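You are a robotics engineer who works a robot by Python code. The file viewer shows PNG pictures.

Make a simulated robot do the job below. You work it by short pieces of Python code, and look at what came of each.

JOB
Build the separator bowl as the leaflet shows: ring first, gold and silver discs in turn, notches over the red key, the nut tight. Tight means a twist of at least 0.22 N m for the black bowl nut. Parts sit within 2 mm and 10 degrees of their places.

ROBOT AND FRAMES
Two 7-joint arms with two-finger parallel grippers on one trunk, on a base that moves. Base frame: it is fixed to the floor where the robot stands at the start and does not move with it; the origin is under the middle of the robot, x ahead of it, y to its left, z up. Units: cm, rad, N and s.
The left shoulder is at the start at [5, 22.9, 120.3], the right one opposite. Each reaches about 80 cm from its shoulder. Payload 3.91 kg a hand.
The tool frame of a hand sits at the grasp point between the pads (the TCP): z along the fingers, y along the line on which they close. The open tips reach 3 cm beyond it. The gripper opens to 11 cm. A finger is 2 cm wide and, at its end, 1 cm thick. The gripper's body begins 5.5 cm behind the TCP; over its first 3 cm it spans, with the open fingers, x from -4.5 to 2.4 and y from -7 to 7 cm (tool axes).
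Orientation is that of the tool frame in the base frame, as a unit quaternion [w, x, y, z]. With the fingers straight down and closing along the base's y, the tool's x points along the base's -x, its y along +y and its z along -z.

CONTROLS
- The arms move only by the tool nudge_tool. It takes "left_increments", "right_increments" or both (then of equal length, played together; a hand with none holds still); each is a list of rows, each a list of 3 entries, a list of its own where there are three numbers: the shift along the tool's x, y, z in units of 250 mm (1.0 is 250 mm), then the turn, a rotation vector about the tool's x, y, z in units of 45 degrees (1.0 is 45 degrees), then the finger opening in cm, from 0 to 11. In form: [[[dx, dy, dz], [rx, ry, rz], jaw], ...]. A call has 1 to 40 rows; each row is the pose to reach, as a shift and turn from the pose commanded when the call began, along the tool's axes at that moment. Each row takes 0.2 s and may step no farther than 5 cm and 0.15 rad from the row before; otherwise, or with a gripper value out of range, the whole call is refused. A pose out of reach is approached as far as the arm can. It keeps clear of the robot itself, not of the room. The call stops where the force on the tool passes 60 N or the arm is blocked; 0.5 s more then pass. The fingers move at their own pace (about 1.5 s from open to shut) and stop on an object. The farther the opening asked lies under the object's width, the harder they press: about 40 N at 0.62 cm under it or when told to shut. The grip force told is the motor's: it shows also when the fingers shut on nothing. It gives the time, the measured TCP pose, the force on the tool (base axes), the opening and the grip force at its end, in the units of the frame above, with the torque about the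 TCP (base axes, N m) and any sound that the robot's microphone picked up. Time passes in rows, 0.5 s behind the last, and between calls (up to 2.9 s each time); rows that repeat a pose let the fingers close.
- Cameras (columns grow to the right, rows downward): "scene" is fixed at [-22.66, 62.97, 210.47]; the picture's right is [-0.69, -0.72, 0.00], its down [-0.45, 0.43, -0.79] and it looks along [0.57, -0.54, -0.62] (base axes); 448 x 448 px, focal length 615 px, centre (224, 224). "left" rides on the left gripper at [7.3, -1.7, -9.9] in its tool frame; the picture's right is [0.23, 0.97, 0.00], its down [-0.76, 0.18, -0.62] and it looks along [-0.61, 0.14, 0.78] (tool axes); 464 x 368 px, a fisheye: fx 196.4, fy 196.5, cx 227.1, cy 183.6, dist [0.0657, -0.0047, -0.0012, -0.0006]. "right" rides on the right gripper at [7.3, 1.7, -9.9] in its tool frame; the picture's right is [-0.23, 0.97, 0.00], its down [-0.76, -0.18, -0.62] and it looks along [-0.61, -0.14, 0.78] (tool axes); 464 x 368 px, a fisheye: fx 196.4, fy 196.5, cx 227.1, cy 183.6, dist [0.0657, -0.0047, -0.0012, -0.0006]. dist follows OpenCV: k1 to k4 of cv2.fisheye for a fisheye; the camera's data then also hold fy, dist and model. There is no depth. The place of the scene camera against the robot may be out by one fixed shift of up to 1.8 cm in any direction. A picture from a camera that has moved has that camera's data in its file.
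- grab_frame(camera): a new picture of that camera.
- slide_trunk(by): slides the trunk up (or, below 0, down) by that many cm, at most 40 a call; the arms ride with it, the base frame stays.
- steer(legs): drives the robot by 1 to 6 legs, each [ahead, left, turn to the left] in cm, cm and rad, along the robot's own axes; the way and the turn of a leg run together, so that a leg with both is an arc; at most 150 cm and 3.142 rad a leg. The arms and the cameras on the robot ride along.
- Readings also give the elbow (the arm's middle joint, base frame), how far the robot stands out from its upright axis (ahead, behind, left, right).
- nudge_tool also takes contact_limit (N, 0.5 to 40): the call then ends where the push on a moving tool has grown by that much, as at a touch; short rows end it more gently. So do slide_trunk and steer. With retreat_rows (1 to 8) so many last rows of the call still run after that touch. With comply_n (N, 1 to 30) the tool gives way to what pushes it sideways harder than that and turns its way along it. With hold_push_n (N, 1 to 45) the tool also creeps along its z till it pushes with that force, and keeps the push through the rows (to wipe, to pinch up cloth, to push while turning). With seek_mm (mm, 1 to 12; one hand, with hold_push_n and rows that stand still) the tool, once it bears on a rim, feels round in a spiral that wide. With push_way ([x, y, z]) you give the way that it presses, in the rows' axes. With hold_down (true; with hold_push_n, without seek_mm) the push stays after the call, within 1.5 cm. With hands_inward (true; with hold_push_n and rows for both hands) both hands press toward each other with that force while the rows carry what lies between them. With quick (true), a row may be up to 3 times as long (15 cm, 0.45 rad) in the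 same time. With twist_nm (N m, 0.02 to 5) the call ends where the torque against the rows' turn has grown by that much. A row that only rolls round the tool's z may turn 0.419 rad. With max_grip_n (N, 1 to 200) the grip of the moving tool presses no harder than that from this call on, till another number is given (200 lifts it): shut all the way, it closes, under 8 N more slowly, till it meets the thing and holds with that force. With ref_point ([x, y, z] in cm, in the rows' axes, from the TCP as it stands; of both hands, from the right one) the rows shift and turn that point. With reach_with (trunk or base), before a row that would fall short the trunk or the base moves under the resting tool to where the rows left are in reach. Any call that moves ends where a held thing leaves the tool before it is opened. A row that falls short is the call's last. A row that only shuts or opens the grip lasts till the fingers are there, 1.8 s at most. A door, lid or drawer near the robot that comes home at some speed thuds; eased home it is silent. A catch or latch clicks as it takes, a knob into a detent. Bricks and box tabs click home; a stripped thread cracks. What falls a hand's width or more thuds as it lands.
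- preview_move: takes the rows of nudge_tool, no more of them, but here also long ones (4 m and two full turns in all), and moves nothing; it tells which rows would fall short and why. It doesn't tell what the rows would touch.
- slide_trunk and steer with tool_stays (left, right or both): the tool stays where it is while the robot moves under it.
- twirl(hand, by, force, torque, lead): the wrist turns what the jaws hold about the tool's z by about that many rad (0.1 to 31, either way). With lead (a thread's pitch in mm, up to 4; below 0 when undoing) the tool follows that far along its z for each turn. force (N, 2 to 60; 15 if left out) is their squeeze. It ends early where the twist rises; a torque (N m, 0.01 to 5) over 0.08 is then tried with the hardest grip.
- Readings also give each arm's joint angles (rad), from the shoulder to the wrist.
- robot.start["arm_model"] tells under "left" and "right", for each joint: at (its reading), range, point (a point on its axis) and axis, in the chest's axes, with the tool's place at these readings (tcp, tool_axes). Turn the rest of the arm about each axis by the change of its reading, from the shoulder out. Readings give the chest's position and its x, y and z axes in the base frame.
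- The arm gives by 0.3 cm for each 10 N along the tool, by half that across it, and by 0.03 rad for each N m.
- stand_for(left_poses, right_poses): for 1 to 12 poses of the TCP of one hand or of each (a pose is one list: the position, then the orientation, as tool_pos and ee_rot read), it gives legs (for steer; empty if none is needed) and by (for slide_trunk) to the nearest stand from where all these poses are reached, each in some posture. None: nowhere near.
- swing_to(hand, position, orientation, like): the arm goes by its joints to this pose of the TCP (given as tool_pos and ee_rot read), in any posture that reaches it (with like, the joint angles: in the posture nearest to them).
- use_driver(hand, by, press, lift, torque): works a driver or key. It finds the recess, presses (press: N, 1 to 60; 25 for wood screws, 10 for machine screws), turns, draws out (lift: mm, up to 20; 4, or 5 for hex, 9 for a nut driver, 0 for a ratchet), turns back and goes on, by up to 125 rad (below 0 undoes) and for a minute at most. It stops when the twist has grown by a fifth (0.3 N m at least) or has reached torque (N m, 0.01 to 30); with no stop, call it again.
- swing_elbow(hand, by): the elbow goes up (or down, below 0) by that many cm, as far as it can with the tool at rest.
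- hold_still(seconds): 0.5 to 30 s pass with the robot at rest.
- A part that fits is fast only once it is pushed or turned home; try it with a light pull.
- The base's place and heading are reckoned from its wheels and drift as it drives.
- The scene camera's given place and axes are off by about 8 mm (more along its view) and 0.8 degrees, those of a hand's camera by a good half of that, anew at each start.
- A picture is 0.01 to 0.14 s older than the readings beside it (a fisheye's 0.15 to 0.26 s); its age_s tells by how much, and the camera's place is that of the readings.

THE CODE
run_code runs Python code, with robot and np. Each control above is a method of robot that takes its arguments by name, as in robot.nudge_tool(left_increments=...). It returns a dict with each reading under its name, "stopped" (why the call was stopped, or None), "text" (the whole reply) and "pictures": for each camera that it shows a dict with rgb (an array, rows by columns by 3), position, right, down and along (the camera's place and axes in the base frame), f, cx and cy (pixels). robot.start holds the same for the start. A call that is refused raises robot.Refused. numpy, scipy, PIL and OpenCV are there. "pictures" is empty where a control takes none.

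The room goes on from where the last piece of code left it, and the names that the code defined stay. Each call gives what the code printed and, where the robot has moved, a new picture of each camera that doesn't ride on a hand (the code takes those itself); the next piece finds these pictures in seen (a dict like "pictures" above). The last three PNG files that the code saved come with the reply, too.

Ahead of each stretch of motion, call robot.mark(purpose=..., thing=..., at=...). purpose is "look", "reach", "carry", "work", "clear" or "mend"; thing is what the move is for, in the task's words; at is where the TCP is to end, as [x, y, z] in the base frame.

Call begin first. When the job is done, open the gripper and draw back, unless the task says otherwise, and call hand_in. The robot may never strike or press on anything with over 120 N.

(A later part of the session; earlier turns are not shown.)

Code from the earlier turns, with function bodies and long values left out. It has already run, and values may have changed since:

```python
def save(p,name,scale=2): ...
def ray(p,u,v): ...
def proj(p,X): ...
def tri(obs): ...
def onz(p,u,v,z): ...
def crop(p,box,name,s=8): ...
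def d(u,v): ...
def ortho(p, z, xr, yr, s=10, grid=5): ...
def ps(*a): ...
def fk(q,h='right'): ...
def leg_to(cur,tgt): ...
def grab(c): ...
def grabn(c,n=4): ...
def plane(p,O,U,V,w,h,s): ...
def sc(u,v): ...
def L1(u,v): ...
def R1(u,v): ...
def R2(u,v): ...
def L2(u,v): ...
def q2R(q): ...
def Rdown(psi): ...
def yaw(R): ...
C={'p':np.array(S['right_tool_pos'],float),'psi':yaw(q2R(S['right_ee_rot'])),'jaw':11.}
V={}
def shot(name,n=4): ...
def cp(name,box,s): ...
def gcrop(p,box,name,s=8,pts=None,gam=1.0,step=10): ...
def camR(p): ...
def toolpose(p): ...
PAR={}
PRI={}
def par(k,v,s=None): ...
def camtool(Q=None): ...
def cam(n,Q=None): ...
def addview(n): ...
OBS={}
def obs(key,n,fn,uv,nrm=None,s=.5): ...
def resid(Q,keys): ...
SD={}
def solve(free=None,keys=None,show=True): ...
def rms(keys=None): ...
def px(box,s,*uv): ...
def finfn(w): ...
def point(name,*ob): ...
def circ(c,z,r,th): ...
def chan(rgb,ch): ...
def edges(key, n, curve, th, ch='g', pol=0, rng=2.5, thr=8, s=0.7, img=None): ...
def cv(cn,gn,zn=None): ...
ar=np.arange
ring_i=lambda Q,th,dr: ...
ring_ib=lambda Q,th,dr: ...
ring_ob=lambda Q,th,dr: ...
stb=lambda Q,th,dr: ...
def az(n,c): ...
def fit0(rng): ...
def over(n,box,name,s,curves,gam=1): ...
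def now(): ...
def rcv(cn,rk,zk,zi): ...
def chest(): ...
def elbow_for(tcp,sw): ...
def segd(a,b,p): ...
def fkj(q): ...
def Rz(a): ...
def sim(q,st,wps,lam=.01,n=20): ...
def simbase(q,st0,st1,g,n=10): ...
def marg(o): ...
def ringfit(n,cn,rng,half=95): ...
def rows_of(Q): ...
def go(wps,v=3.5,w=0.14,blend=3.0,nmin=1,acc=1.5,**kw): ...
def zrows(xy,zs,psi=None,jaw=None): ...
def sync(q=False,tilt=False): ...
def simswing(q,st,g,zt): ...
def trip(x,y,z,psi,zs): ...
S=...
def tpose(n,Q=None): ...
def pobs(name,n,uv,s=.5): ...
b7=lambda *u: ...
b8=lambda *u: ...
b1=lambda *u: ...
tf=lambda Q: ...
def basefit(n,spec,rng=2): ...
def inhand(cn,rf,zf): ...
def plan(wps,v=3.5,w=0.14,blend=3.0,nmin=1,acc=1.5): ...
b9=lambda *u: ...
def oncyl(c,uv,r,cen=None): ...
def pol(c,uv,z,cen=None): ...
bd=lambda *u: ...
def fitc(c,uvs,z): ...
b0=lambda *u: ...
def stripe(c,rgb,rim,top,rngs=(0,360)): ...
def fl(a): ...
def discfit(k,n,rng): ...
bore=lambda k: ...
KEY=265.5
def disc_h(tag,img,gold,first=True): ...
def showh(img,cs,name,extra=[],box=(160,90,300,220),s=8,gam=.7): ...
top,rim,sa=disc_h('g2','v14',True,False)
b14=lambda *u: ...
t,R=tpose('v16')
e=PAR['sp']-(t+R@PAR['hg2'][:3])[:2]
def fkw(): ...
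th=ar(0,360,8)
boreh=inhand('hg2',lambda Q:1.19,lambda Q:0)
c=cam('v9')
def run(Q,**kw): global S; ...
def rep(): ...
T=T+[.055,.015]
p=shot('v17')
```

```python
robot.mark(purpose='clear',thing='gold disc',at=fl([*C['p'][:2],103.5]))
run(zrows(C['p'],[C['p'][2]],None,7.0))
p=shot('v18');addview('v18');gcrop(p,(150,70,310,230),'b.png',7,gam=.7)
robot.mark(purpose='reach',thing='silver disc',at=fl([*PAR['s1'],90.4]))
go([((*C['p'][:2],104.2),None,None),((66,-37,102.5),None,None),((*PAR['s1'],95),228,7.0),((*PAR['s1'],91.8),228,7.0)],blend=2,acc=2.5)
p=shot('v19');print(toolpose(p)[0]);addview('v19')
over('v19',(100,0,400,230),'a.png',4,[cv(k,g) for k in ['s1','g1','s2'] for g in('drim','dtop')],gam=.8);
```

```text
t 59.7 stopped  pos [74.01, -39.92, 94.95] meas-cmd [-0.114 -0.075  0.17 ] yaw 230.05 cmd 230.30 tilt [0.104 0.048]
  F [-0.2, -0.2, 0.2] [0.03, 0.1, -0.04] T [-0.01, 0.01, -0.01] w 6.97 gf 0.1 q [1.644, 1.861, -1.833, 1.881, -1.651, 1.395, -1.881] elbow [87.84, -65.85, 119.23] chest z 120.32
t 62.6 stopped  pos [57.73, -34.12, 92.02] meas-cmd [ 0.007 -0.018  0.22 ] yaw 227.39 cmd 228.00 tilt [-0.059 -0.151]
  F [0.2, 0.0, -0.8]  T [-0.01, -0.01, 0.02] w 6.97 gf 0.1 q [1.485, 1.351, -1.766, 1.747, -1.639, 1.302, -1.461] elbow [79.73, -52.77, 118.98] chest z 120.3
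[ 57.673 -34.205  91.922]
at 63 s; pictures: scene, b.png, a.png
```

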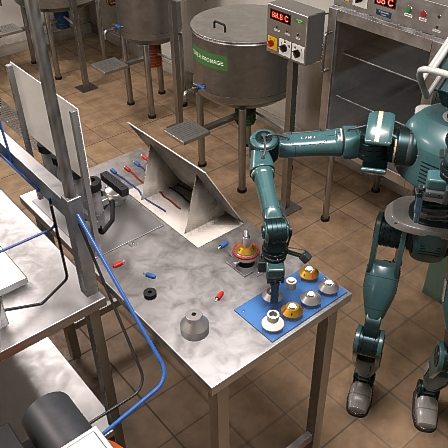

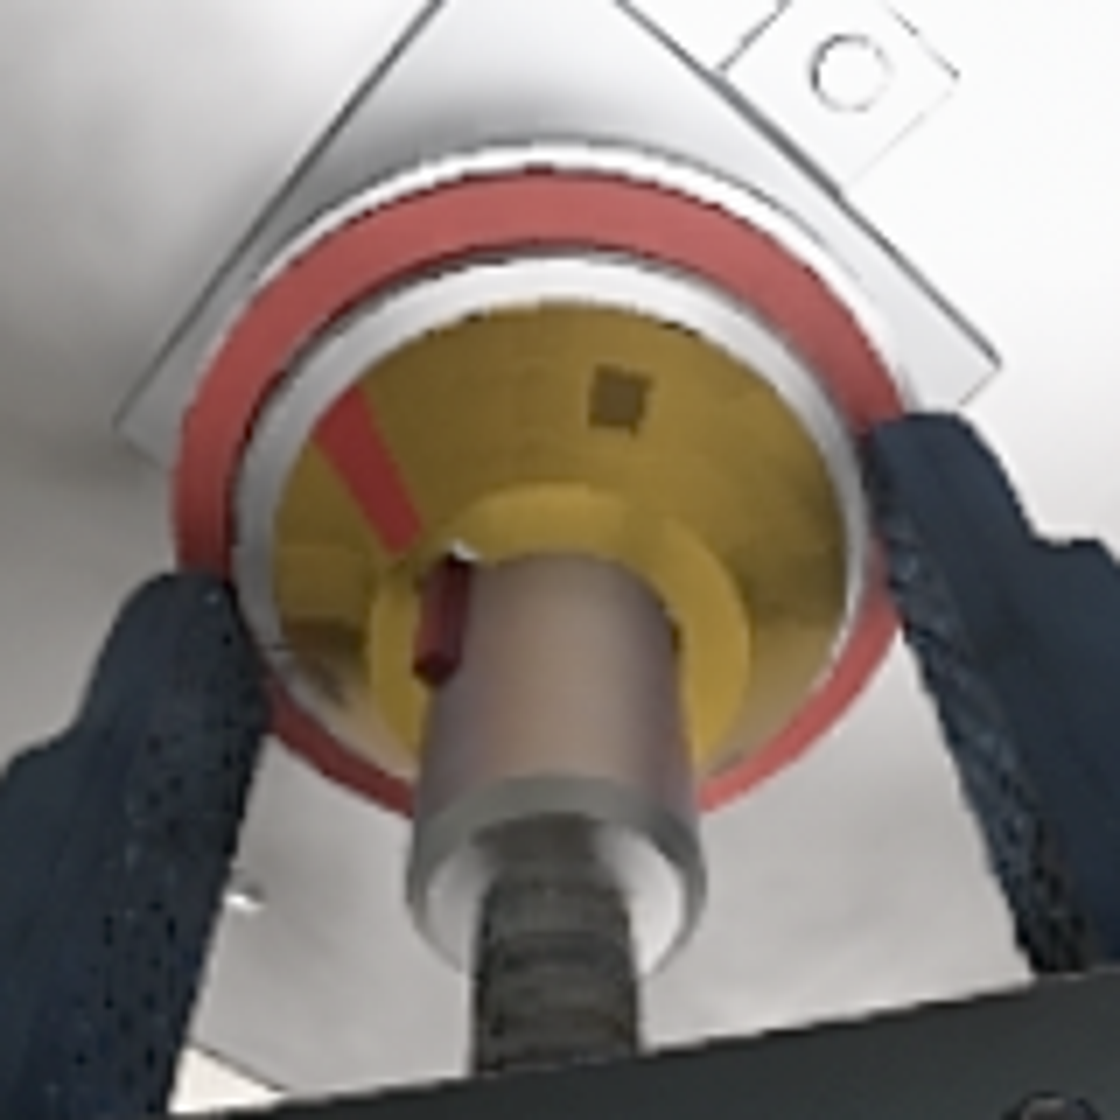

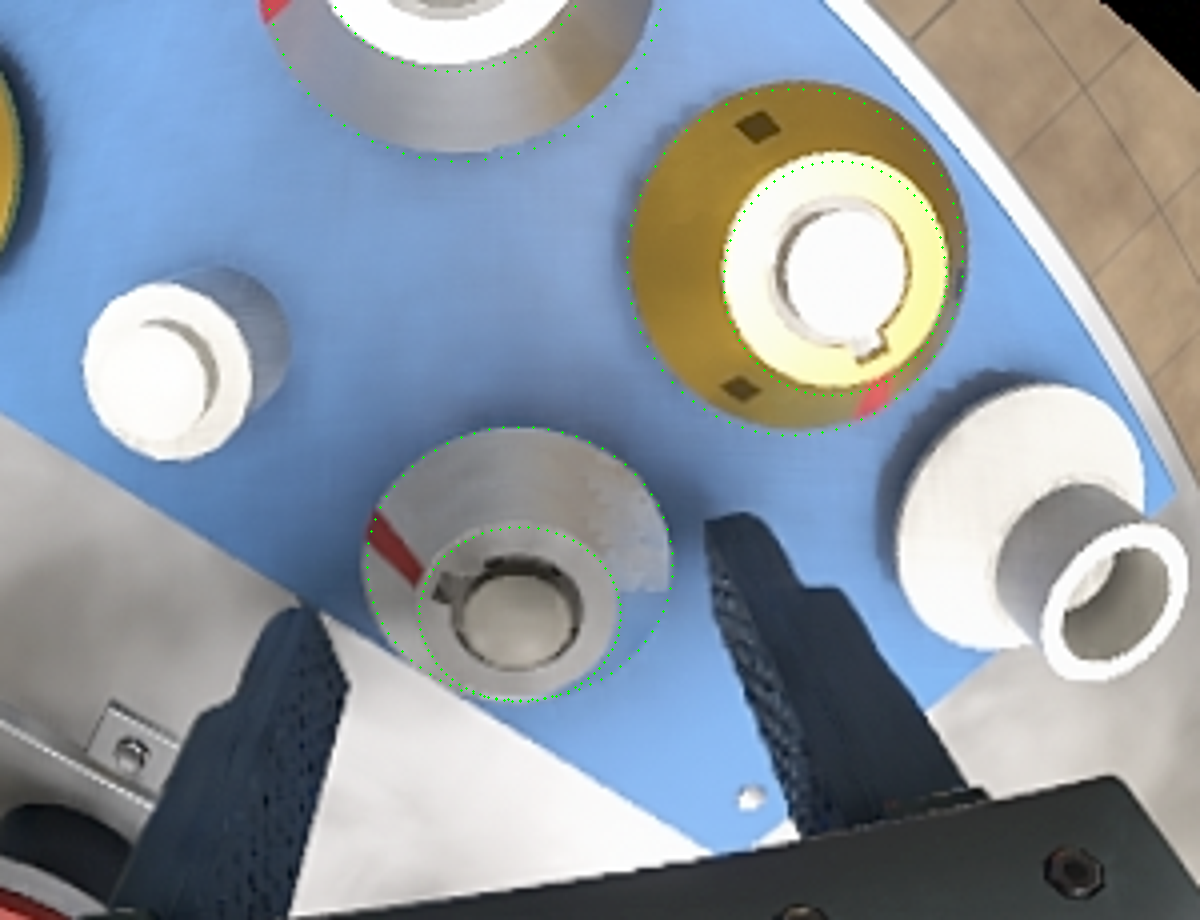

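```python
def loose(n,s=.1): PRI['d'+n]=(np.zeros(6),np.array([s,s,.07,.0015,.0015,.003]))
for n in ['v9','v10','v12','v13','v14','v15','v16','v17','v18','v19']: loose(n)
pobs('pc2','v18',b9((111,425)));pobs('pc3','v18',b9((1003,364)));pobs('screw2','v18',b9((850,72)))
pobs('pc2','v10',b9((83,400)));pobs('screw2','v10',b9((888,86)))
solve(['dv18'],[k for k in OBS if k.endswith('v18')]);solve(['dv10'],[k for k in OBS if k.endswith('v10')])
basefit('v10',{'cb':ar(150,330,10)})
par('k1',PAR['sp'],.04);par('k1r',[3.0,91.8]);par('k1t',[1.8,93.3])
par('rs',PAR['sp']);par('rsz',[91.38])
rs_i=rcv('rs','ri','rsz',0);rs_o=rcv('rs','ro','rsz',0)
def ringobs(n,rng=2.5):
    a=az(n,PAR['sp'])
    edges('rsi'+n,n,rs_i,a+ar(-60,61,8),'G',-1,rng,25,s=1.2)
def shobs(n,rng=2.5):
    a=az(n,PAR['sp']);edges('sh'+n,n,cv('sp','sh'),a+np.r_[ar(-100,-30,10),ar(40,101,10)],'g',-1,rng,8,s=1)
for rng in (3,1.8):
    a=az('v18',PAR['sp'])
    edges('k1rv18','v18',cv('k1','k1r'),a+ar(-100,101,10),'g',1,rng,15);edges('k1tv18','v18',cv('k1','k1t'),a+ar(-110,111,10),'g',-1,rng,6)
    for n in ['v9','v10','v18','v16','v15']: shobs(n,rng)
    for k in ['s1','g1']: discfit(k,'v19',rng)
    edges('s1rimv19','v19',cv('s1','drim'),az('v19',PAR['s1'])+ar(-80,81,10),'R',-1,rng,15)
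    solve(show=False)
solve(show=['ct','cr','sp','drim','dtop','k1','k1r','k1t','sh','tp','cb','ctp','dv19','dv18','s1','g1','s2','g3']);rms([k for k in OBS if k[-3:] in('v18','v19')])
print(stripe(cam('v18'),V['v18']['rgb'],cv('k1','k1r'),cv('k1','k1t'),(220,310)),stripe(cam('v19'),V['v19']['rgb'],cv('s1','drim'),cv('s1','dtop')),stripe(cam('v19'),V['v19']['rgb'],cv('g1','drim'),cv('g1','dtop')))
print(tpose('v19')[0],C['p'],tpose('v18')[0],V['v18']['cp'],tpose('v15')[0],V['v15']['cp'],tpose('v14')[0],V['v14']['cp'])
c=cam('v18')
print('key',[oncyl(c,u,1.38) for u in b9((413,667),(435,650),(420,585),(443,560))],[oncyl(c,u,1.14) for u in b9((430,687),(455,668))])
```

```text
dv18 [ 0.084 -0.037 -0.041 -0.    -0.     0.001] +- [0.033 0.035 0.061 0.001 0.001 0.003]
dv10 [-0.  0.  0. -0.  0. -0.] +- [0.047 0.049 0.066 0.001 0.001 0.003]
ct [-0.333 -0.155  0.286] +- [0.054 0.029 0.088]
cr [ 0.005 -0.004  0.003] +- [0.002 0.002 0.002]
sp [ 74.093 -39.989] +- [0.048 0.046]
cb [ 2.84  91.727] +- [0.012 0.086]
ctp [ 1.699 93.128] +- [0.016 0.094]
tp [ 0.5   99.499] +- [0.05  0.099]
drim [ 3.029 87.644] +- [0.013 0.121]
dtop [ 1.816 89.265] +- [0.008 0.115]
g3 [ 56.681 -48.795] +- [0.058 0.065]
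s1 [ 57.7   -34.171] +- [0.058 0.072]
s2 [ 49.326 -40.923] +- [0.078 0.085]
g1 [ 49.863 -33.66 ] +- [0.07  0.083]
sh [ 0.948 96.936] +- [0.01  0.092]
dv18 [ 0.054 -0.116 -0.002 -0.    -0.     0.   ] +- [0.043 0.041 0.052 0.001 0.001 0.003]
dv19 [ 0.026  0.033 -0.032 -0.    -0.    -0.001] +- [0.055 0.057 0.053 0.002 0.001 0.003]
k1 [ 74.116 -39.914] +- [0.039 0.037]
k1r [ 3.015 91.951] +- [0.036 0.136]
k1t [ 1.813 93.434] +- [0.024 0.122]
{'pc2v18': 0.05, 'pc3v18': 0.13, 'screw2v18': 0.06, 'k1rv18': 0.29, 'k1tv18': 0.26, 'shv18': 0.13, 's1topv19': 0.61, 'g1rimv19': 0.29, 'g1topv19': 0.31, 's1rimv19': 0.21}
(264.5, 13.7, 0.36) (281.3, 12.5, 0.43) (66.9, 14.7, 0.35)
[ 57.698 -34.172  91.889] [ 57.723 -34.102  91.8  ] [ 74.129 -39.96   94.787] [ 74.124 -39.845  94.78 ] [ 74.178 -39.972  98.422] [ 74.117 -39.901  98.5  ] [ 74.255 -39.919 101.308] [ 74.117 -39.901 101.3  ]
key [(np.float64(276.9), np.float64(94.7)), (np.float64(262.4), np.float64(94.87)), (np.float64(283.8), np.float64(93.05)), (np.float64(264.6), np.float64(93.27))] [(np.float64(288.0), np.float64(94.52)), (np.float64(263.4), np.float64(94.86))]
at 63 s; pictures: none, as the robot has not moved
```

```python
def pick(k,view,z=90.3):
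    T=C['p'][:2]+.8*(PAR[k]-tpose(view)[0][:2]);z0=C['p'][2]
    run(zrows(T,[z0+(z-z0)*f for f in(.3,.7,.95,1)]))
    run(zrows(T,[z],None,0),max_grip_n=8)
    n='g_'+k;p=shot(n);addview(n);loose(n)
    assert 5.5<S['right_width']<6.2
    top,rim,sa=disc_h(k,n,k[0]=='g');t,R=tpose(n)
    print('world stripe',(yaw(R)-sa)%360,'top',t+R@PAR['h'+k][:3]);showh(n,[top,rim],'b.png',s=5)
    return sa
def carry(k,sa,psi,name,zend):
    T=np.array([74.04,-39.92])-(Rdown(psi)@PAR['h'+k][:3])[:2];print('psi',psi,T)
    robot.mark(purpose='carry',thing=name,at=fl([*T,zend]))
    p0=C['p'][:2];u=(p0-T)/np.linalg.norm(p0-T);ps0=C['psi']
    go([((*p0,94.5),None,None),((*(T+7*u),103.6),psi+(ps0-psi)*.3,None),((*T,103.8),psi,None),((*T,98.6),psi,None)],v=3,blend=2,acc=3)
    n='p_'+k;p=shot(n);addview(n);loose(n)
    return check(k,n)
def check(k,n):
    top,rim,sa=disc_h(k,n,k[0]=='g',False)
    for rng in (3.5,2):
        ringobs(n,rng);solve(['d'+n],[q for q in OBS if OBS[q][0]==n],show=False)
    a=az(n,PAR['sp']);edges('sh'+n,n,cv('sp','sh'),a+np.r_[ar(-130,-50,10),ar(60,131,10)],'g',-1,2,8,s=.6)
    ks=[q for q in OBS if OBS[q][0]==n];solve(['d'+n],ks);rms(ks)
    t,R=tpose(n);e=PAR['sp']-(t+R@PAR['h'+k][:3])[:2];print('t',t,'err',e,'notch',(yaw(R)-sa)%360)
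    showh(n,[top,rim],'a.png',[cv('sp','tp'),cv('rs','rsA'),cv('sp','sh')],box=(160,70,300,220),s=7)
    return e
par('rsA',[4.05,90.93],[.05,.1]);PAR.pop('rsz')
def ringobs(n,rng=2.5):
    a=az(n,PAR['sp']);edges('rsA'+n,n,cv('rs','rsA'),a+ar(-56,57,7),'G',1,rng,25,s=1)
for rng in (3,2):
    for n in ['v14','v15','v16','v18']: ringobs(n,rng)
    ks=[q for q in OBS if q[:3]=='rsA'];solve(['rs','rsA'],ks)
rms(ks)
sa=pick('s1','v19')
psi=KEY+((sa+180)%360-180)+.3
assert abs(psi-212)<5 and abs(PAR['hs1'][0])<.4
e=carry('s1',sa,psi,'silver disc',94.9)
```

```text
rs [-16770.408  52994.138] +- [0. 0.]
rsA [ 4.05 90.93] +- [0.05 0.1 ]
rs [-16770.408  52994.138] +- [0. 0.]
rsA [ 4.05 90.93] +- [0.05 0.1 ]
{'fin2': 0.2, 'screwv1': 0.11, 'screwv2': 0.23, 'screwv0': 0.08, 'tabv1': 0.06, 'tabv2': 0.14, 'easelv1': 0.15, 'easelv2': 0.02, 'easelv0': 0.28, 'plugv1': 0.67, 'plugv2': 0.24, 'pc1v1': 0.24, 'pc1v0': 0.26, 'pc2v1': 0.03, 'pc2v0': 0.3, 'pc3v1': 0.1, 'pc3v0': 0.12, 'rov1': 0.18, 'riv1': 0.13, 'ribv1': 0.1, 'robv1': 0.08, 'rov2': 0.12, 'riv2': 0.08, 'ribv2': 0.11, 'robv2': 0.12, 'flv1': 0.33, 'flv0': 0.29, 'flv2': 0.11, 'stbv2': 0.07, 'stbv1': 0.15, 'sttv1': 0.19, 'cbv1': 0.15, 'cbv0': 0.28, 'cbv2': 0.14, 'ctv1': 0.2, 'ctv0': 0.27, 'ctv2': 0.39, 'screwv3': 0.18, 'screwv3c': 0.04, 'r2i': 0.19, 'r2ob': 0.15, 'r2o': 0.4, 'rov4': 0.09, 'riv4': 0.06, 'ribv4': 0.12, 'robv4': 0.09, 'screw2v1': 0.48, 'screw2v7': 0.09, 'screw2v8': 0.02, 'tab2v1': 0.65, 'tab2v7': 0.23, 'tab2v8': 0.33, 'pc1v7': 0.07, 'pc1v8': 0.44, 'pc2v8': 0.22, 'pc3v7': 0.29, 'pc3v8': 0.25, 'plugv7': 0.37, 'plugv8': 0.54, 'plugv4': 0.14, 'plugv5': 0.1, 'tabv8': 0.23, 'topv1': 0.25, 'topv0': 0.16, 'topv8': 0.12, 'topv7': 0.39, 'rov5': 0.11, 'riv5': 0.12, 'ribv5': 0.09, 'flv7': 0.09, 'cbv7': 0.1, 'ctv7': 0.1, 'cbv8': 0.52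, 'ctv8': 0.76, 'rho': 0.17, 'rhi': 0.21, 'rhib': 0.1, 'screw2v9': 0.15, 'pc2v9': 0.52, 'pc3v9': 0.19, 'cbv9': 0.13, 'ctv9': 0.3, 'flv9': 0.17, 'g3topv0': 0.22, 'g2topv0': 0.21, 's1topv0': 0.3, 's3topv0': 0.34, 's2topv0': 0.27, 'g1topv0': 0.17, 'g3topv1': 0.15, 'g2topv1': 0.13, 's1topv1': 0.22, 's2topv1': 0.1, 'g1topv1': 0.36, 's1topv7': 0.21, 's1topv8': 0.22, 'g2topv8': 0.18, 'g1topv8': 0.14, 's3topv1': 0.12, 'screw2v12': 0.21, 'g3rimv0': 0.13, 'g2rimv0': 0.34, 'g1rimv0': 0.67, 'g3rimv1': 0.75, 'g2rimv1': 0.43, 'g1rimv1': 0.75, 'g2rimv8': 0.24, 'g1rimv8': 1.04, 'g2rimv12': 0.61, 'g3rimv12': 0.39, 'g3topv12': 0.26, 's3topv12': 0.13, 's1topv12': 0.14, 'hg2t': 0.15, 'hg2r': 0.54, 'pc1v14': 0.02, 'pc2v14': 0.37, 'pc3v14': 0.22, 'screw2v14': 0.12, 'topv14': 0.19, 'cbv14': 0.11, 'pc1v15': 0.18, 'pc2v15': 0.21, 'pc3v15': 0.24, 'screw2v15': 0.1, 'cbv15': 0.11, 'pc2v16': 0.14, 'pc3v16': 0.27, 'screw2v16': 0.21, 'cbv16': 0.12, 'pc2v18': 0.05, 'pc3v18': 0.13, 'screw2v18': 0.06, 'pc2v10': 0.43, 'screw2v10': 0.11, 'cbv10': 0.12, 'k1rv18': 0.29, 'k1tv18': 0.26, 'shv9': 0.32, 'shv10': 0.52, 'shv18': 0.13, 'shv16': 0.16, 'shv15': 0.2, 's1topv19': 0.61, 'g1rimv19': 0.29, 'g1topv19': 0.31, 's1rimv19': 0.21}
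t 63.8 stopped  pos [57.68, -34.11, 90.54] meas-cmd [-0.044 -0.009  0.24 ] yaw 227.54 cmd 228.00 tilt [-0.059 -0.151]
  F [0.5, -0.3, 0.3]  T [-0.01, 0.03, 0.04] w 6.97 gf 0.1 q [1.517, 1.332, -1.852, 1.728, -1.637, 1.246, -1.459] elbow [79.18, -52.35, 119.27] chest z 120.28
t 65.0 stopped  pos [57.69, -34.1, 90.53] meas-cmd [-0.034  0.001  0.23 ] yaw 227.54 cmd 228.00 tilt [-0.059 -0.151]
  F [-0.8, -0.1, 0.1] [-0.1, 0.22, -0.11] T [-0.01, -0.01, 0.0] w 5.87 gf 5.1 q [1.517, 1.33, -1.852, 1.728, -1.637, 1.246, -1.459] elbow [79.18, -52.35, 119.27] chest z 120.28
hs1 [-0.03  -0.027  1.074  0.01   0.   ] [0.025 0.013 0.052 0.014 0.012] stripe(tool) (304.7, 13.0, 0.41)
{'hs1t': 0.35, 'hs1r': 0.22}
world stripe 282.84393051833365 top [ 57.677 -34.042  89.476]
psi 210.5 [ 74.    -39.912]
t 68.1 stopped  pos [73.93, -39.94, 98.88] meas-cmd [-0.07  -0.028  0.28 ] yaw 210.02 cmd 210.50 tilt [-0.162 -0.281]
  F [0.8, -0.1, -0.3]  T [0.03, -0.02, 0.02] w 5.87 gf 5.0 q [1.681, 1.876, -1.731, 1.902, -1.616, 1.531, -1.534] elbow [88.39, -66.55, 119.25] chest z 120.3
hs1 [ 0.089 -0.011  0.868 -0.008 -0.004] [0.028 0.013 0.067 0.014 0.012] stripe(tool) (305.5, 14.5, 0.55)
{'hs1t': 0.4, 'hs1r': 0.67}
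dp_s1 [ 0.038 -0.025  0.031  0.    -0.    -0.   ] +- [0.09  0.027 0.071 0.001 0.002 0.003]
{'shp_s1': 0.76}
t [ 74.043 -40.052  98.792] err [0.123 0.12 ] notch 264.42805388128954
at 68 s; pictures: scene, b.png, a.png
```

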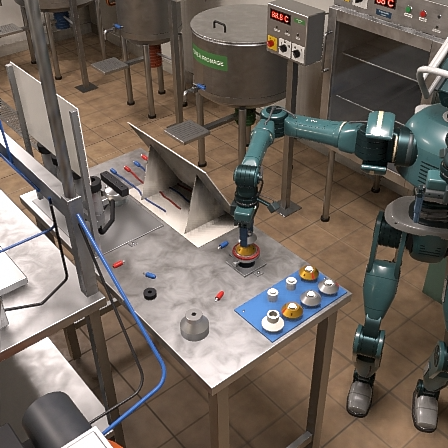

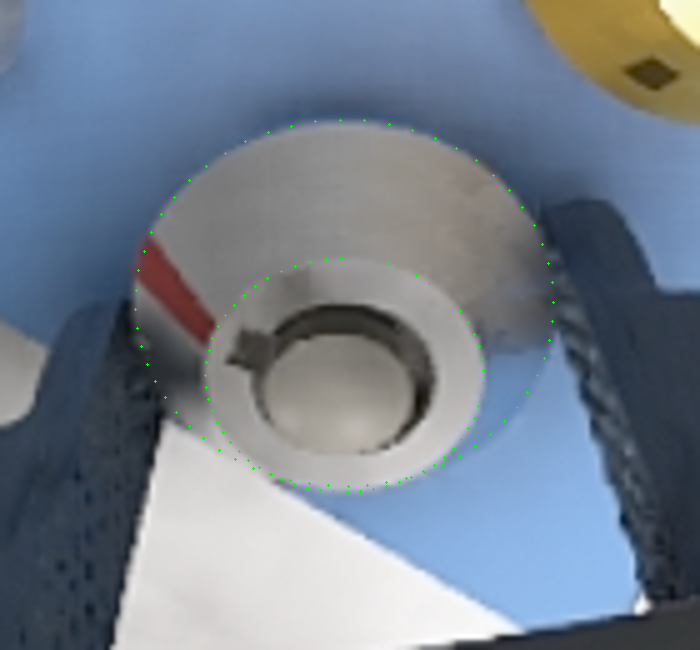

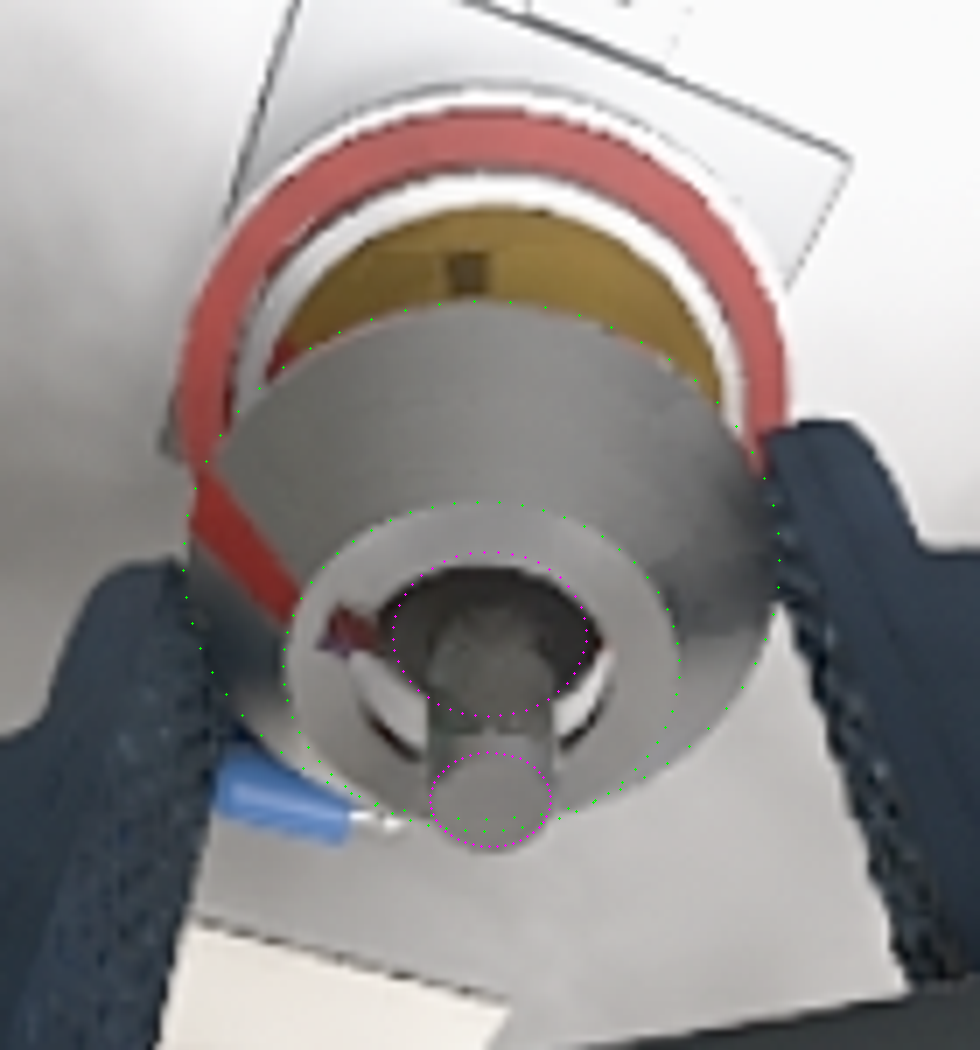

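```python
par('rs',PAR['sp'],.15);par('sh2',[1.14,96.7],.05)
print({k:v for k,v in PAR.items() if np.abs(v).max()>200})
for rng in (3,2):
    for n in ['v14','v15','v16','v18']: ringobs(n,rng)
    ks=[q for q in OBS if q[:3]=='rsA'];solve(['rs','rsA'],ks)
rms(ks)
def disc_h(tag,img,gold,first=True):
    cn='h'+tag
    if first: par(cn,[0,-.02,tpose(img)[0][2]-89.38,0,0],[1,.03,.06,.03,.01])
    top=inhand(cn,lambda Q:Q['dtop'][0],lambda Q:0);rim=inhand(cn,lambda Q:Q['drim'][0],lambda Q:Q['dtop'][1]-Q['drim'][1])
    bo=inhand(cn,lambda Q:1.2,lambda Q:0)
    for rng in ((5,3,1.8) if first else (2,1.5)):
        edges(cn+'t',None,top,13+np.r_[ar(-130,131,10)],'g',0,rng,8,img=img)
        edges(cn+'r',None,rim,13+(ar(-80,70,8) if first else ar(-24,25,8)),'g',0,rng,8,img=img)
        if first: OBS.pop(cn+'b',None)
        else: edges(cn+'b',None,bo,13+ar(-20,21,10),'g',0,rng,15,img=img)
        ks=[k for k in(cn+'t',cn+'r',cn+'b') if k in OBS];solve([cn],ks,show=False)
    if first: PRI[cn]=(PAR[cn].copy(),np.array([.1,.03,.04,.03,.01]))
    st=stripe(cam(None),V[img]['rgb'],rim,top);print(cn,PAR[cn],SD[cn],'stripe(tool)',st);rms(ks)
    return top,rim,st[0]
disc_h('s1','g_s1',False)
bq=lambda *u:px((160,70),7,*u)
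pobs('pc3','p_s1',bq((853,156)));pobs('pc2','p_s1',bq((158,447)));obs('topp_s1','p_s1',tf,bq((490,803)))
e=check('s1','p_s1')
```

```text
{}
rs [ 74.15  -40.026] +- [0.042 0.034]
rsA [ 4.04  90.925] +- [0.038 0.092]
rs [ 74.149 -40.026] +- [0.042 0.034]
rsA [ 4.039 90.924] +- [0.038 0.092]
{'rsAv14': 0.18, 'rsAv15': 0.18, 'rsAv16': 0.17, 'rsAv18': 0.14}
hs1 [-0.041 -0.03   1.099  0.011  0.   ] [0.022 0.011 0.045 0.014 0.008] stripe(tool) (304.5, 13.1, 0.41)
{'hs1t': 0.34, 'hs1r': 0.22}
hs1 [-0.003 -0.035  1.082 -0.015  0.001] [0.019 0.013 0.037 0.016 0.009] stripe(tool) (304.5, 14.8, 0.55)
{'hs1t': 0.15, 'hs1r': 0.43, 'hs1b': 0.22}
dp_s1 [ 0.022 -0.025  0.039 -0.    -0.     0.001] +- [0.027 0.018 0.049 0.001 0.001 0.003]
{'shp_s1': 0.83, 'pc3p_s1': 0.08, 'pc2p_s1': 0.42, 'topp_s1': 0.16, 'rsAp_s1': 0.15}
t [ 74.027 -40.052  98.8  ] err [0.047 0.097] notch 265.4617528050376
at 68 s; pictures: a.png
```

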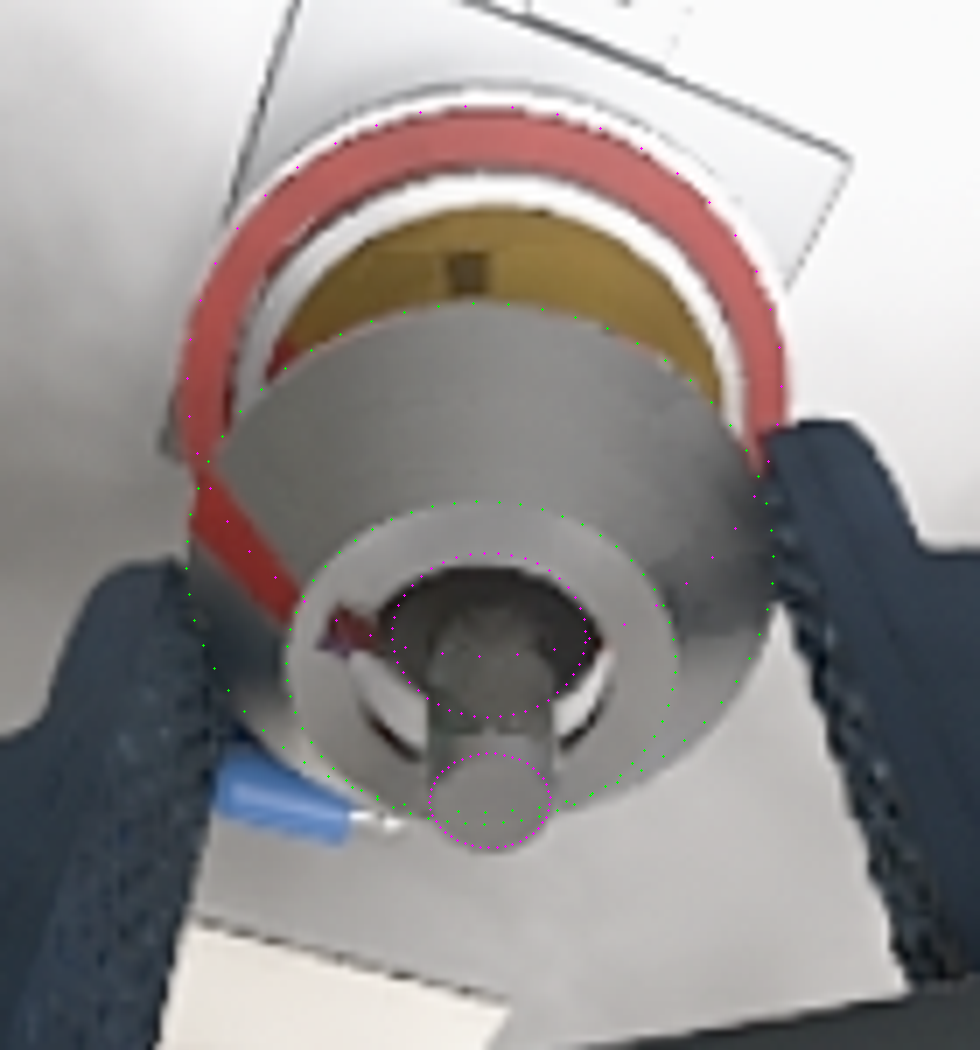

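```python
def insert(k,e,zend,dpsi=0):
    T=C['p'][:2]+e
    zs=[z for z in [98.5,98.3,98.1,97.93,97.78,97.6,97.3,96.8,96.35,96.1,95.9,95.7,95.4,95.15,95.0] if z>zend+.22 and z<C['p'][2]-.03]+[zend+.1,zend]
    run(zrows(T,zs,C['psi']+dpsi),contact_limit=4.5)
    n='i_'+k;p=shot(n);print(toolpose(p)[0]);addview(n);loose(n)
    cn='h'+k;top=inhand(cn,lambda Q:Q['dtop'][0],lambda Q:0);rim=inhand(cn,lambda Q:Q['drim'][0],lambda Q:Q['dtop'][1]-Q['drim'][1])
    showh(n,[top,rim],'a.png',[cv('rs','rsA'),cv('sp','sh')],box=(150,70,310,230),s=7)
insert('s1',e,94.75)
```

```text
t 72.3 stopped stopped in row 17 (right hand): the force on the tool changed by as much as was asked; the pos [73.98, -39.86, 95.05] meas-cmd [-0.067 -0.045  0.052] yaw 210.02 cmd 210.50 tilt [-0.081 -0.14 ]
  F [-0.1, -0.3, 0.9]  T [0.0, 0.04, 0.02] w 5.91 gf 5.3 q [1.623, 1.857, -1.81, 1.88, -1.639, 1.396, -1.532] elbow [88.16, -65.77, 119.59] chest z 120.3
[ 73.903 -39.939  94.947]
at 72 s; pictures: scene, a.png
```

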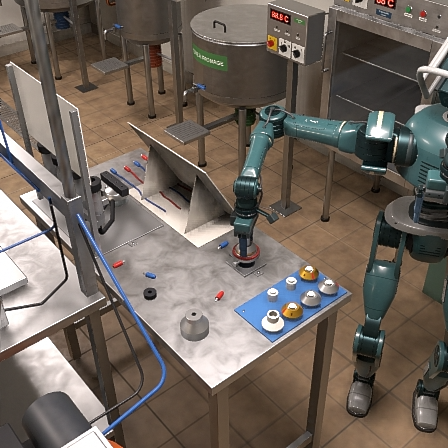

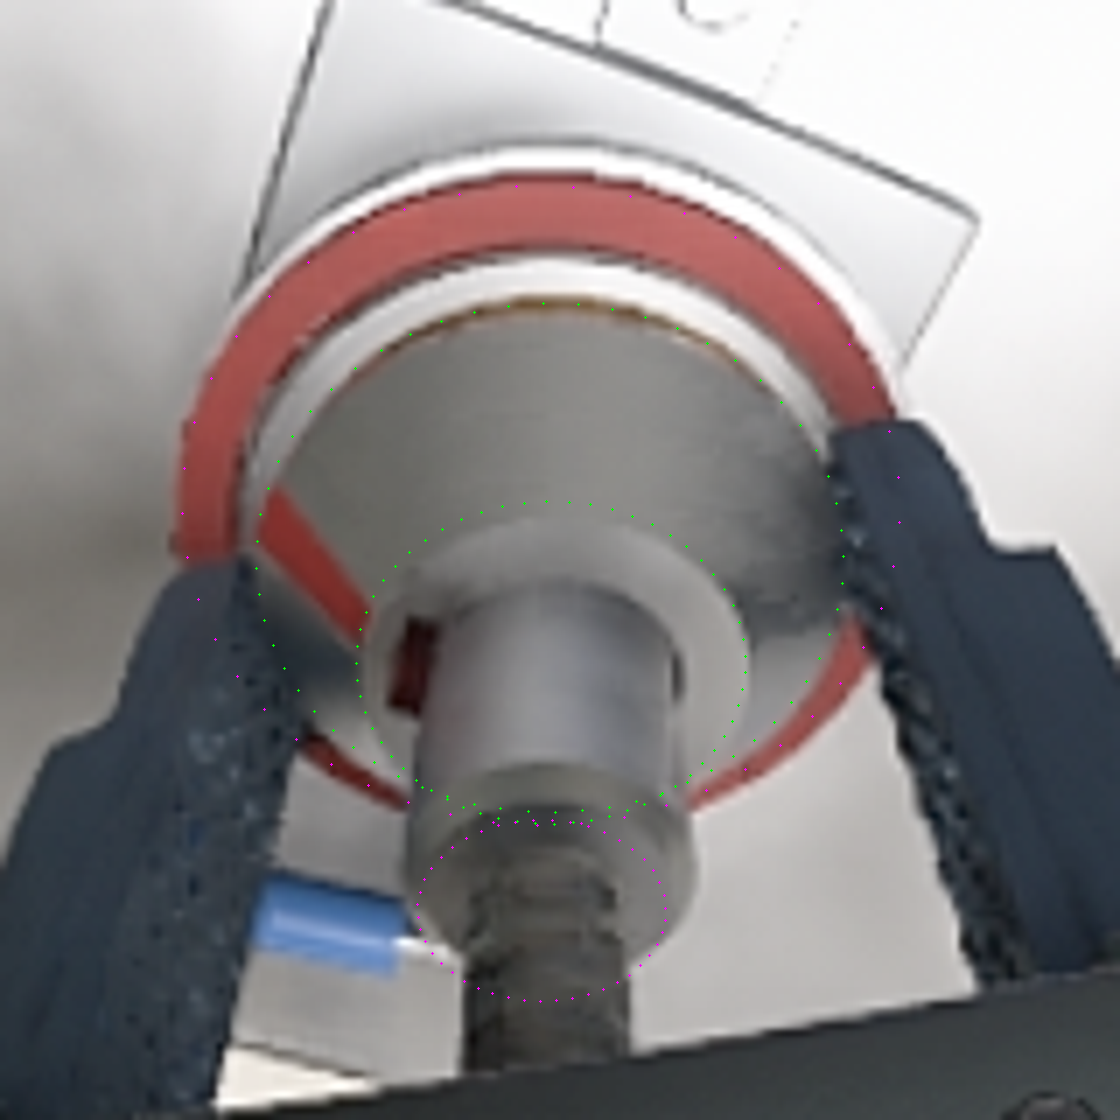

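```python
def release(k,name):
    robot.mark(purpose='clear',thing=name,at=fl([*C['p'][:2],103.5]))
    run(zrows(C['p'],[C['p'][2]+.05],None,7.0))
    n='r_'+k;p=shot(n);addview(n);loose(n);gcrop(p,(150,70,310,230),'b.png',6,gam=.7)
def reach(k,name,psi,zh=91.8):
    robot.mark(purpose='reach',thing=name,at=fl([*PAR[k],90.4]))
    p0=C['p'][:2];u=(PAR[k]-p0)/np.linalg.norm(PAR[k]-p0);ps0=C['psi']
    go([((*p0,96.5),None,None),((*p0,104.2),ps0+(psi-ps0)*.2,None),((*(p0+8*u),103),ps0+(psi-ps0)*.5,None),((*PAR[k],95.5),psi,7.0),((*PAR[k],zh),psi,7.0)],blend=2,acc=2.5)
    n='a_'+k;p=shot(n);addview(n);loose(n)
    par(k+'_',PAR[k],.5);kk=k+'_'
    for rng in (4,2):
        a=az(n,PAR[k])
        edges(kk+'r',n,cv(kk,'drim'),a+ar(-80,81,10),'R',-1,rng,12);edges(kk+'t',n,cv(kk,'dtop'),a+ar(-130,131,10),'g',0,rng,8)
        ks=[q for q in(kk+'r',kk+'t') if q in OBS];solve([kk],ks,show=False)
    print(k,'was',PAR[k],'now',PAR[kk],'tool',tpose(n)[0],stripe(cam(n),p['rgb'],cv(kk,'drim'),cv(kk,'dtop')));rms(ks);PAR[k]=PAR[kk].copy()
    over(n,(100,0,400,230),'a.png',4,[cv(k,g) for g in('drim','dtop')],gam=.8)
def seated(k,z0):
    n='r_'+k
    for rng in (4,2):
        ringobs(n,rng);shobs(n,rng);solve(['d'+n],[q for q in OBS if OBS[q][0]==n and q[0]!='z'],show=False)
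    par('z'+k,[1.813,z0],[.01,.5]);par('c'+k,PAR['sp'],.04)
    for rng in (3,2):
        edges('z'+n,n,cv('c'+k,'z'+k),az(n,PAR['sp'])+ar(-115,116,10),'g',0,rng,5);solve(['z'+k,'c'+k],['z'+n],show=False)
    z=PAR['z'+k][1];rim=lambda Q,th,dr:circ(PAR['c'+k],z-1.55,3.02+dr,th)
    print('seated',k,'top z',z,SD['z'+k][1],'off',PAR['c'+k]-PAR['sp'],'stripe',stripe(cam(n),V[n]['rgb'],rim,cv('c'+k,'z'+k),(225,305)),'tool',tpose(n)[0],V[n]['cp'])
    over(n,(150,70,310,230),'b.png',6,[cv('c'+k,'z'+k),rim,cv('sp','sh')],gam=.7)
release('s1','silver disc');seated('s1',93.65)
reach('g3','gold disc',165)
```

```text
t 72.8 stopped  pos [73.98, -39.87, 95.04] meas-cmd [-0.067 -0.055 -0.008] yaw 210.02 cmd 210.50 tilt [-0.162 -0.281]
  F [-0.7, 0.5, 0.5]  T [-0.01, -0.02, 0.02] w 6.99 gf 0.1 q [1.623, 1.857, -1.81, 1.88, -1.639, 1.396, -1.532] elbow [88.16, -65.77, 119.59] chest z 120.3
seated s1 top z 93.74465973646973 0.07134817827169405 off [0.002 0.058] stripe (264.8, 14.1, 0.53) tool [ 74.059 -39.915  94.954] [ 74.047 -39.815  95.048]
t 75.7 stopped  pos [56.45, -48.59, 91.92] meas-cmd [-0.231  0.205  0.12 ] yaw 164.60 cmd 165.00 tilt [-0.387 -0.295]
  F [-0.4, -0.5, 0.1]  T [0.02, 0.02, 0.01] w 6.99 gf 0.1 q [1.424, 1.555, -1.798, 2.311, -1.827, 1.293, 0.017] elbow [84.02, -57.55, 119.48] chest z 120.33
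g3 was [ 56.681 -48.795] now [ 56.692 -48.696] tool [ 56.45  -48.677  91.963] (156.4, 13.6, 0.39)
{'g3_r': 0.37, 'g3_t': 0.28}
at 76 s; pictures: scene, b.png, a.png
```

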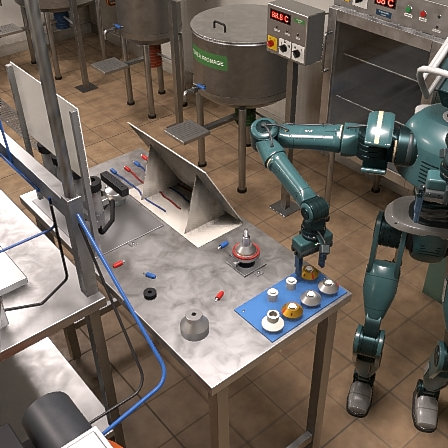

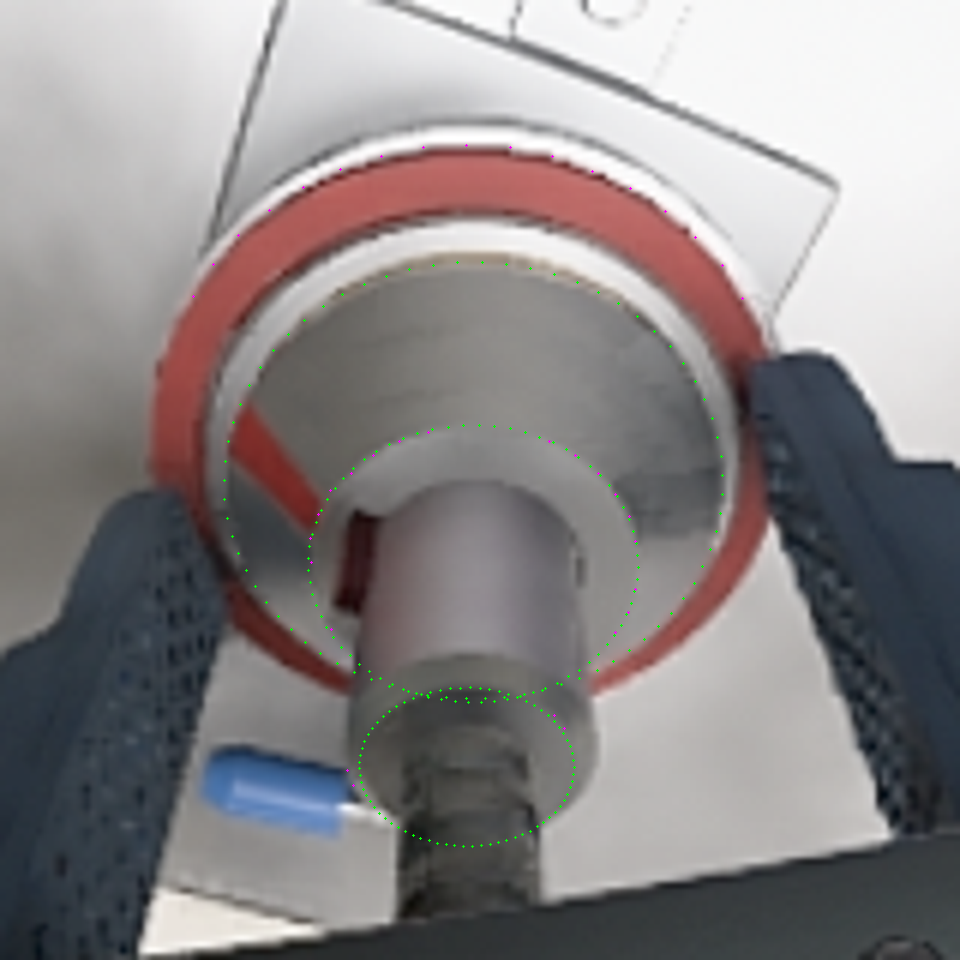

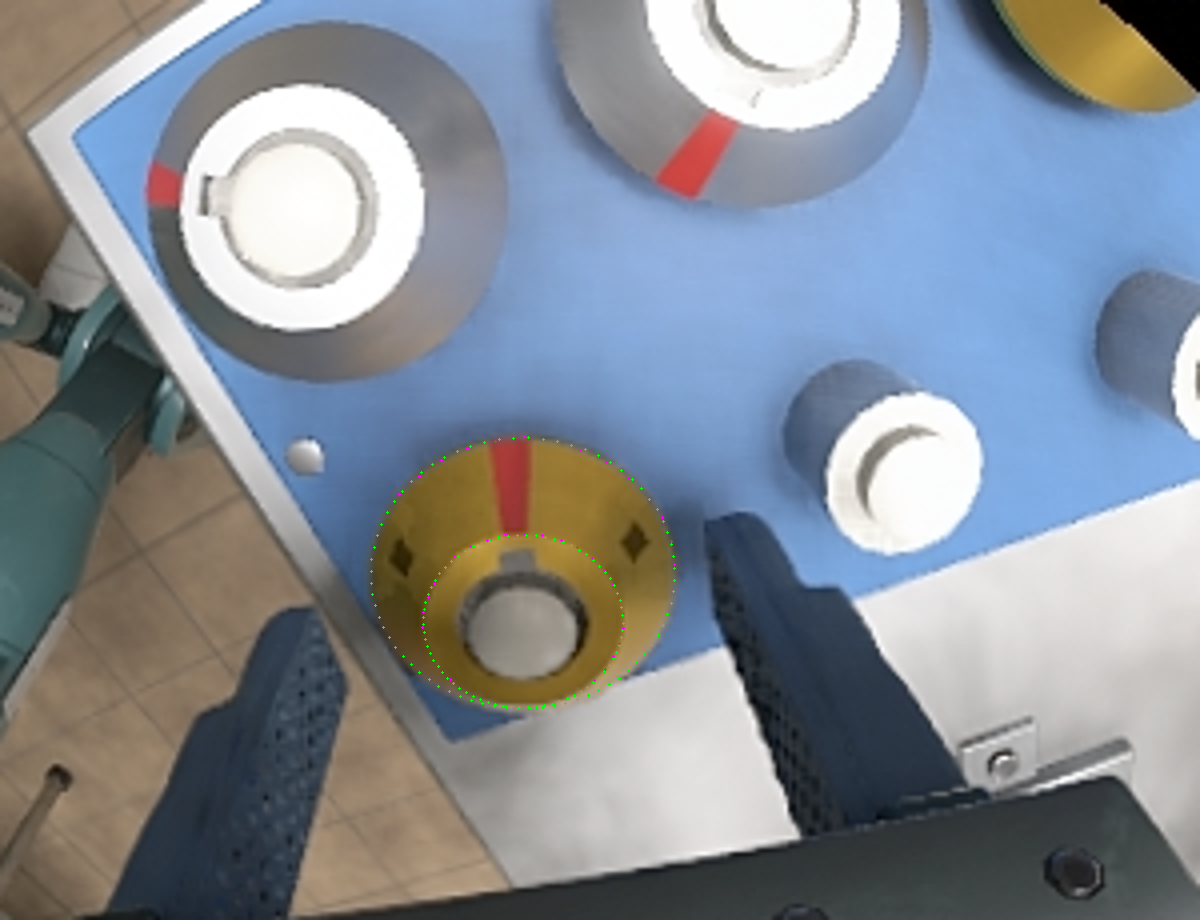

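```python
def pick(k,view,z=90.3):
    T=C['p'][:2]+.8*(PAR[k]-tpose(view)[0][:2]);z0=C['p'][2]
    run(zrows(T,[z0+(z-z0)*f for f in(.3,.7,.95,1)]))
    run(zrows(T,[z],None,0),max_grip_n=10)
    n='g_'+k;p=shot(n);addview(n);loose(n)
    assert 5.5<S['right_width']<6.2
    top,rim,sa=disc_h(k,n,k[0]=='g');t,R=tpose(n)
    print('world stripe',(yaw(R)-sa)%360,'top',t+R@PAR['h'+k][:3]);showh(n,[top,rim],'b.png',s=5)
    assert abs(PAR['h'+k][0])<.4
    return sa
n='a_g3'
for k in ['s3','s2']:
    for rng in (3,2): discfit(k,n,rng);solve([k],[k+'top'+n],show=False)
    print(k,PAR[k],stripe(cam(n),V[n]['rgb'],cv(k,'drim'),cv(k,'dtop')))
sa=pick('g3','a_g3')
psi=KEY+((sa+180)%360-180)+.5
assert abs(psi-274.5)<5
e=carry('g3',sa,psi,'gold disc',95.1)
```

```text
s3 [ 48.817 -48.16 ] (226.8, 14.2, 0.49)
s2 [ 49.327 -40.788] (311.2, 14.4, 0.53)
t 76.7 stopped  pos [56.77, -48.79, 90.58] meas-cmd [-0.105  0.021  0.28 ] yaw 164.60 cmd 165.00 tilt [-0.387 -0.295]
  F [0.1, 0.8, 0.3]  T [0.01, 0.0, -0.01] w 6.99 gf 0.0 q [1.389, 1.548, -1.82, 2.295, -1.864, 1.25, 0.023] elbow [83.88, -57.34, 119.18] chest z 120.33
t 77.9 stopped  pos [56.76, -48.78, 90.57] meas-cmd [-0.115  0.031  0.27 ] yaw 164.60 cmd 165.00 tilt [-0.387 -0.295]
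  F [0.2, 0.1, 0.4] [-0.2, 0.18, 0.17] T [0.03, -0.03, 0.02] w 5.87 gf 9.2 q [1.389, 1.548, -1.82, 2.295, -1.864, 1.25, 0.021] elbow [83.88, -57.34, 119.18] chest z 120.33
hg3 [ 0.084 -0.028  1.041  0.004 -0.   ] [0.021 0.012 0.044 0.013 0.009] stripe(tool) (9.0, 13.8, 0.4)
{'hg3t': 0.17, 'hg3r': 0.72}
world stripe 155.6191028501127 top [ 56.563 -48.755  89.348]
psi 275.0 [ 74.005 -39.839]
t 82.4 stopped  pos [73.89, -39.81, 98.69] meas-cmd [-0.115  0.029  0.09 ] yaw 274.46 cmd 275.00 tilt [ 0. -0.]
  F [-0.3, -0.4, 0.6]  T [0.03, -0.01, 0.01] w 5.85 gf 9.2 q [1.63, 1.868, -1.696, 1.899, -1.609, 1.511, -2.653] elbow [88.23, -66.32, 119.51] chest z 120.28
hg3 [ 0.065 -0.032  1.043  0.009  0.   ] [0.02  0.013 0.035 0.018 0.009] stripe(tool) (9.0, 13.6, 0.31)
{'hg3t': 0.23, 'hg3r': 0.88, 'hg3b': 0.02}
dp_g3 [-0.077  0.076  0.005  0.     0.     0.   ] +- [0.024 0.029 0.067 0.001 0.001 0.003]
{'rsAp_g3': 0.46, 'shp_g3': 0.21}
t [ 73.831 -39.842  98.636] err [ 0.222 -0.086] notch 265.3759394354128
at 82 s; pictures: scene, b.png, a.png
```

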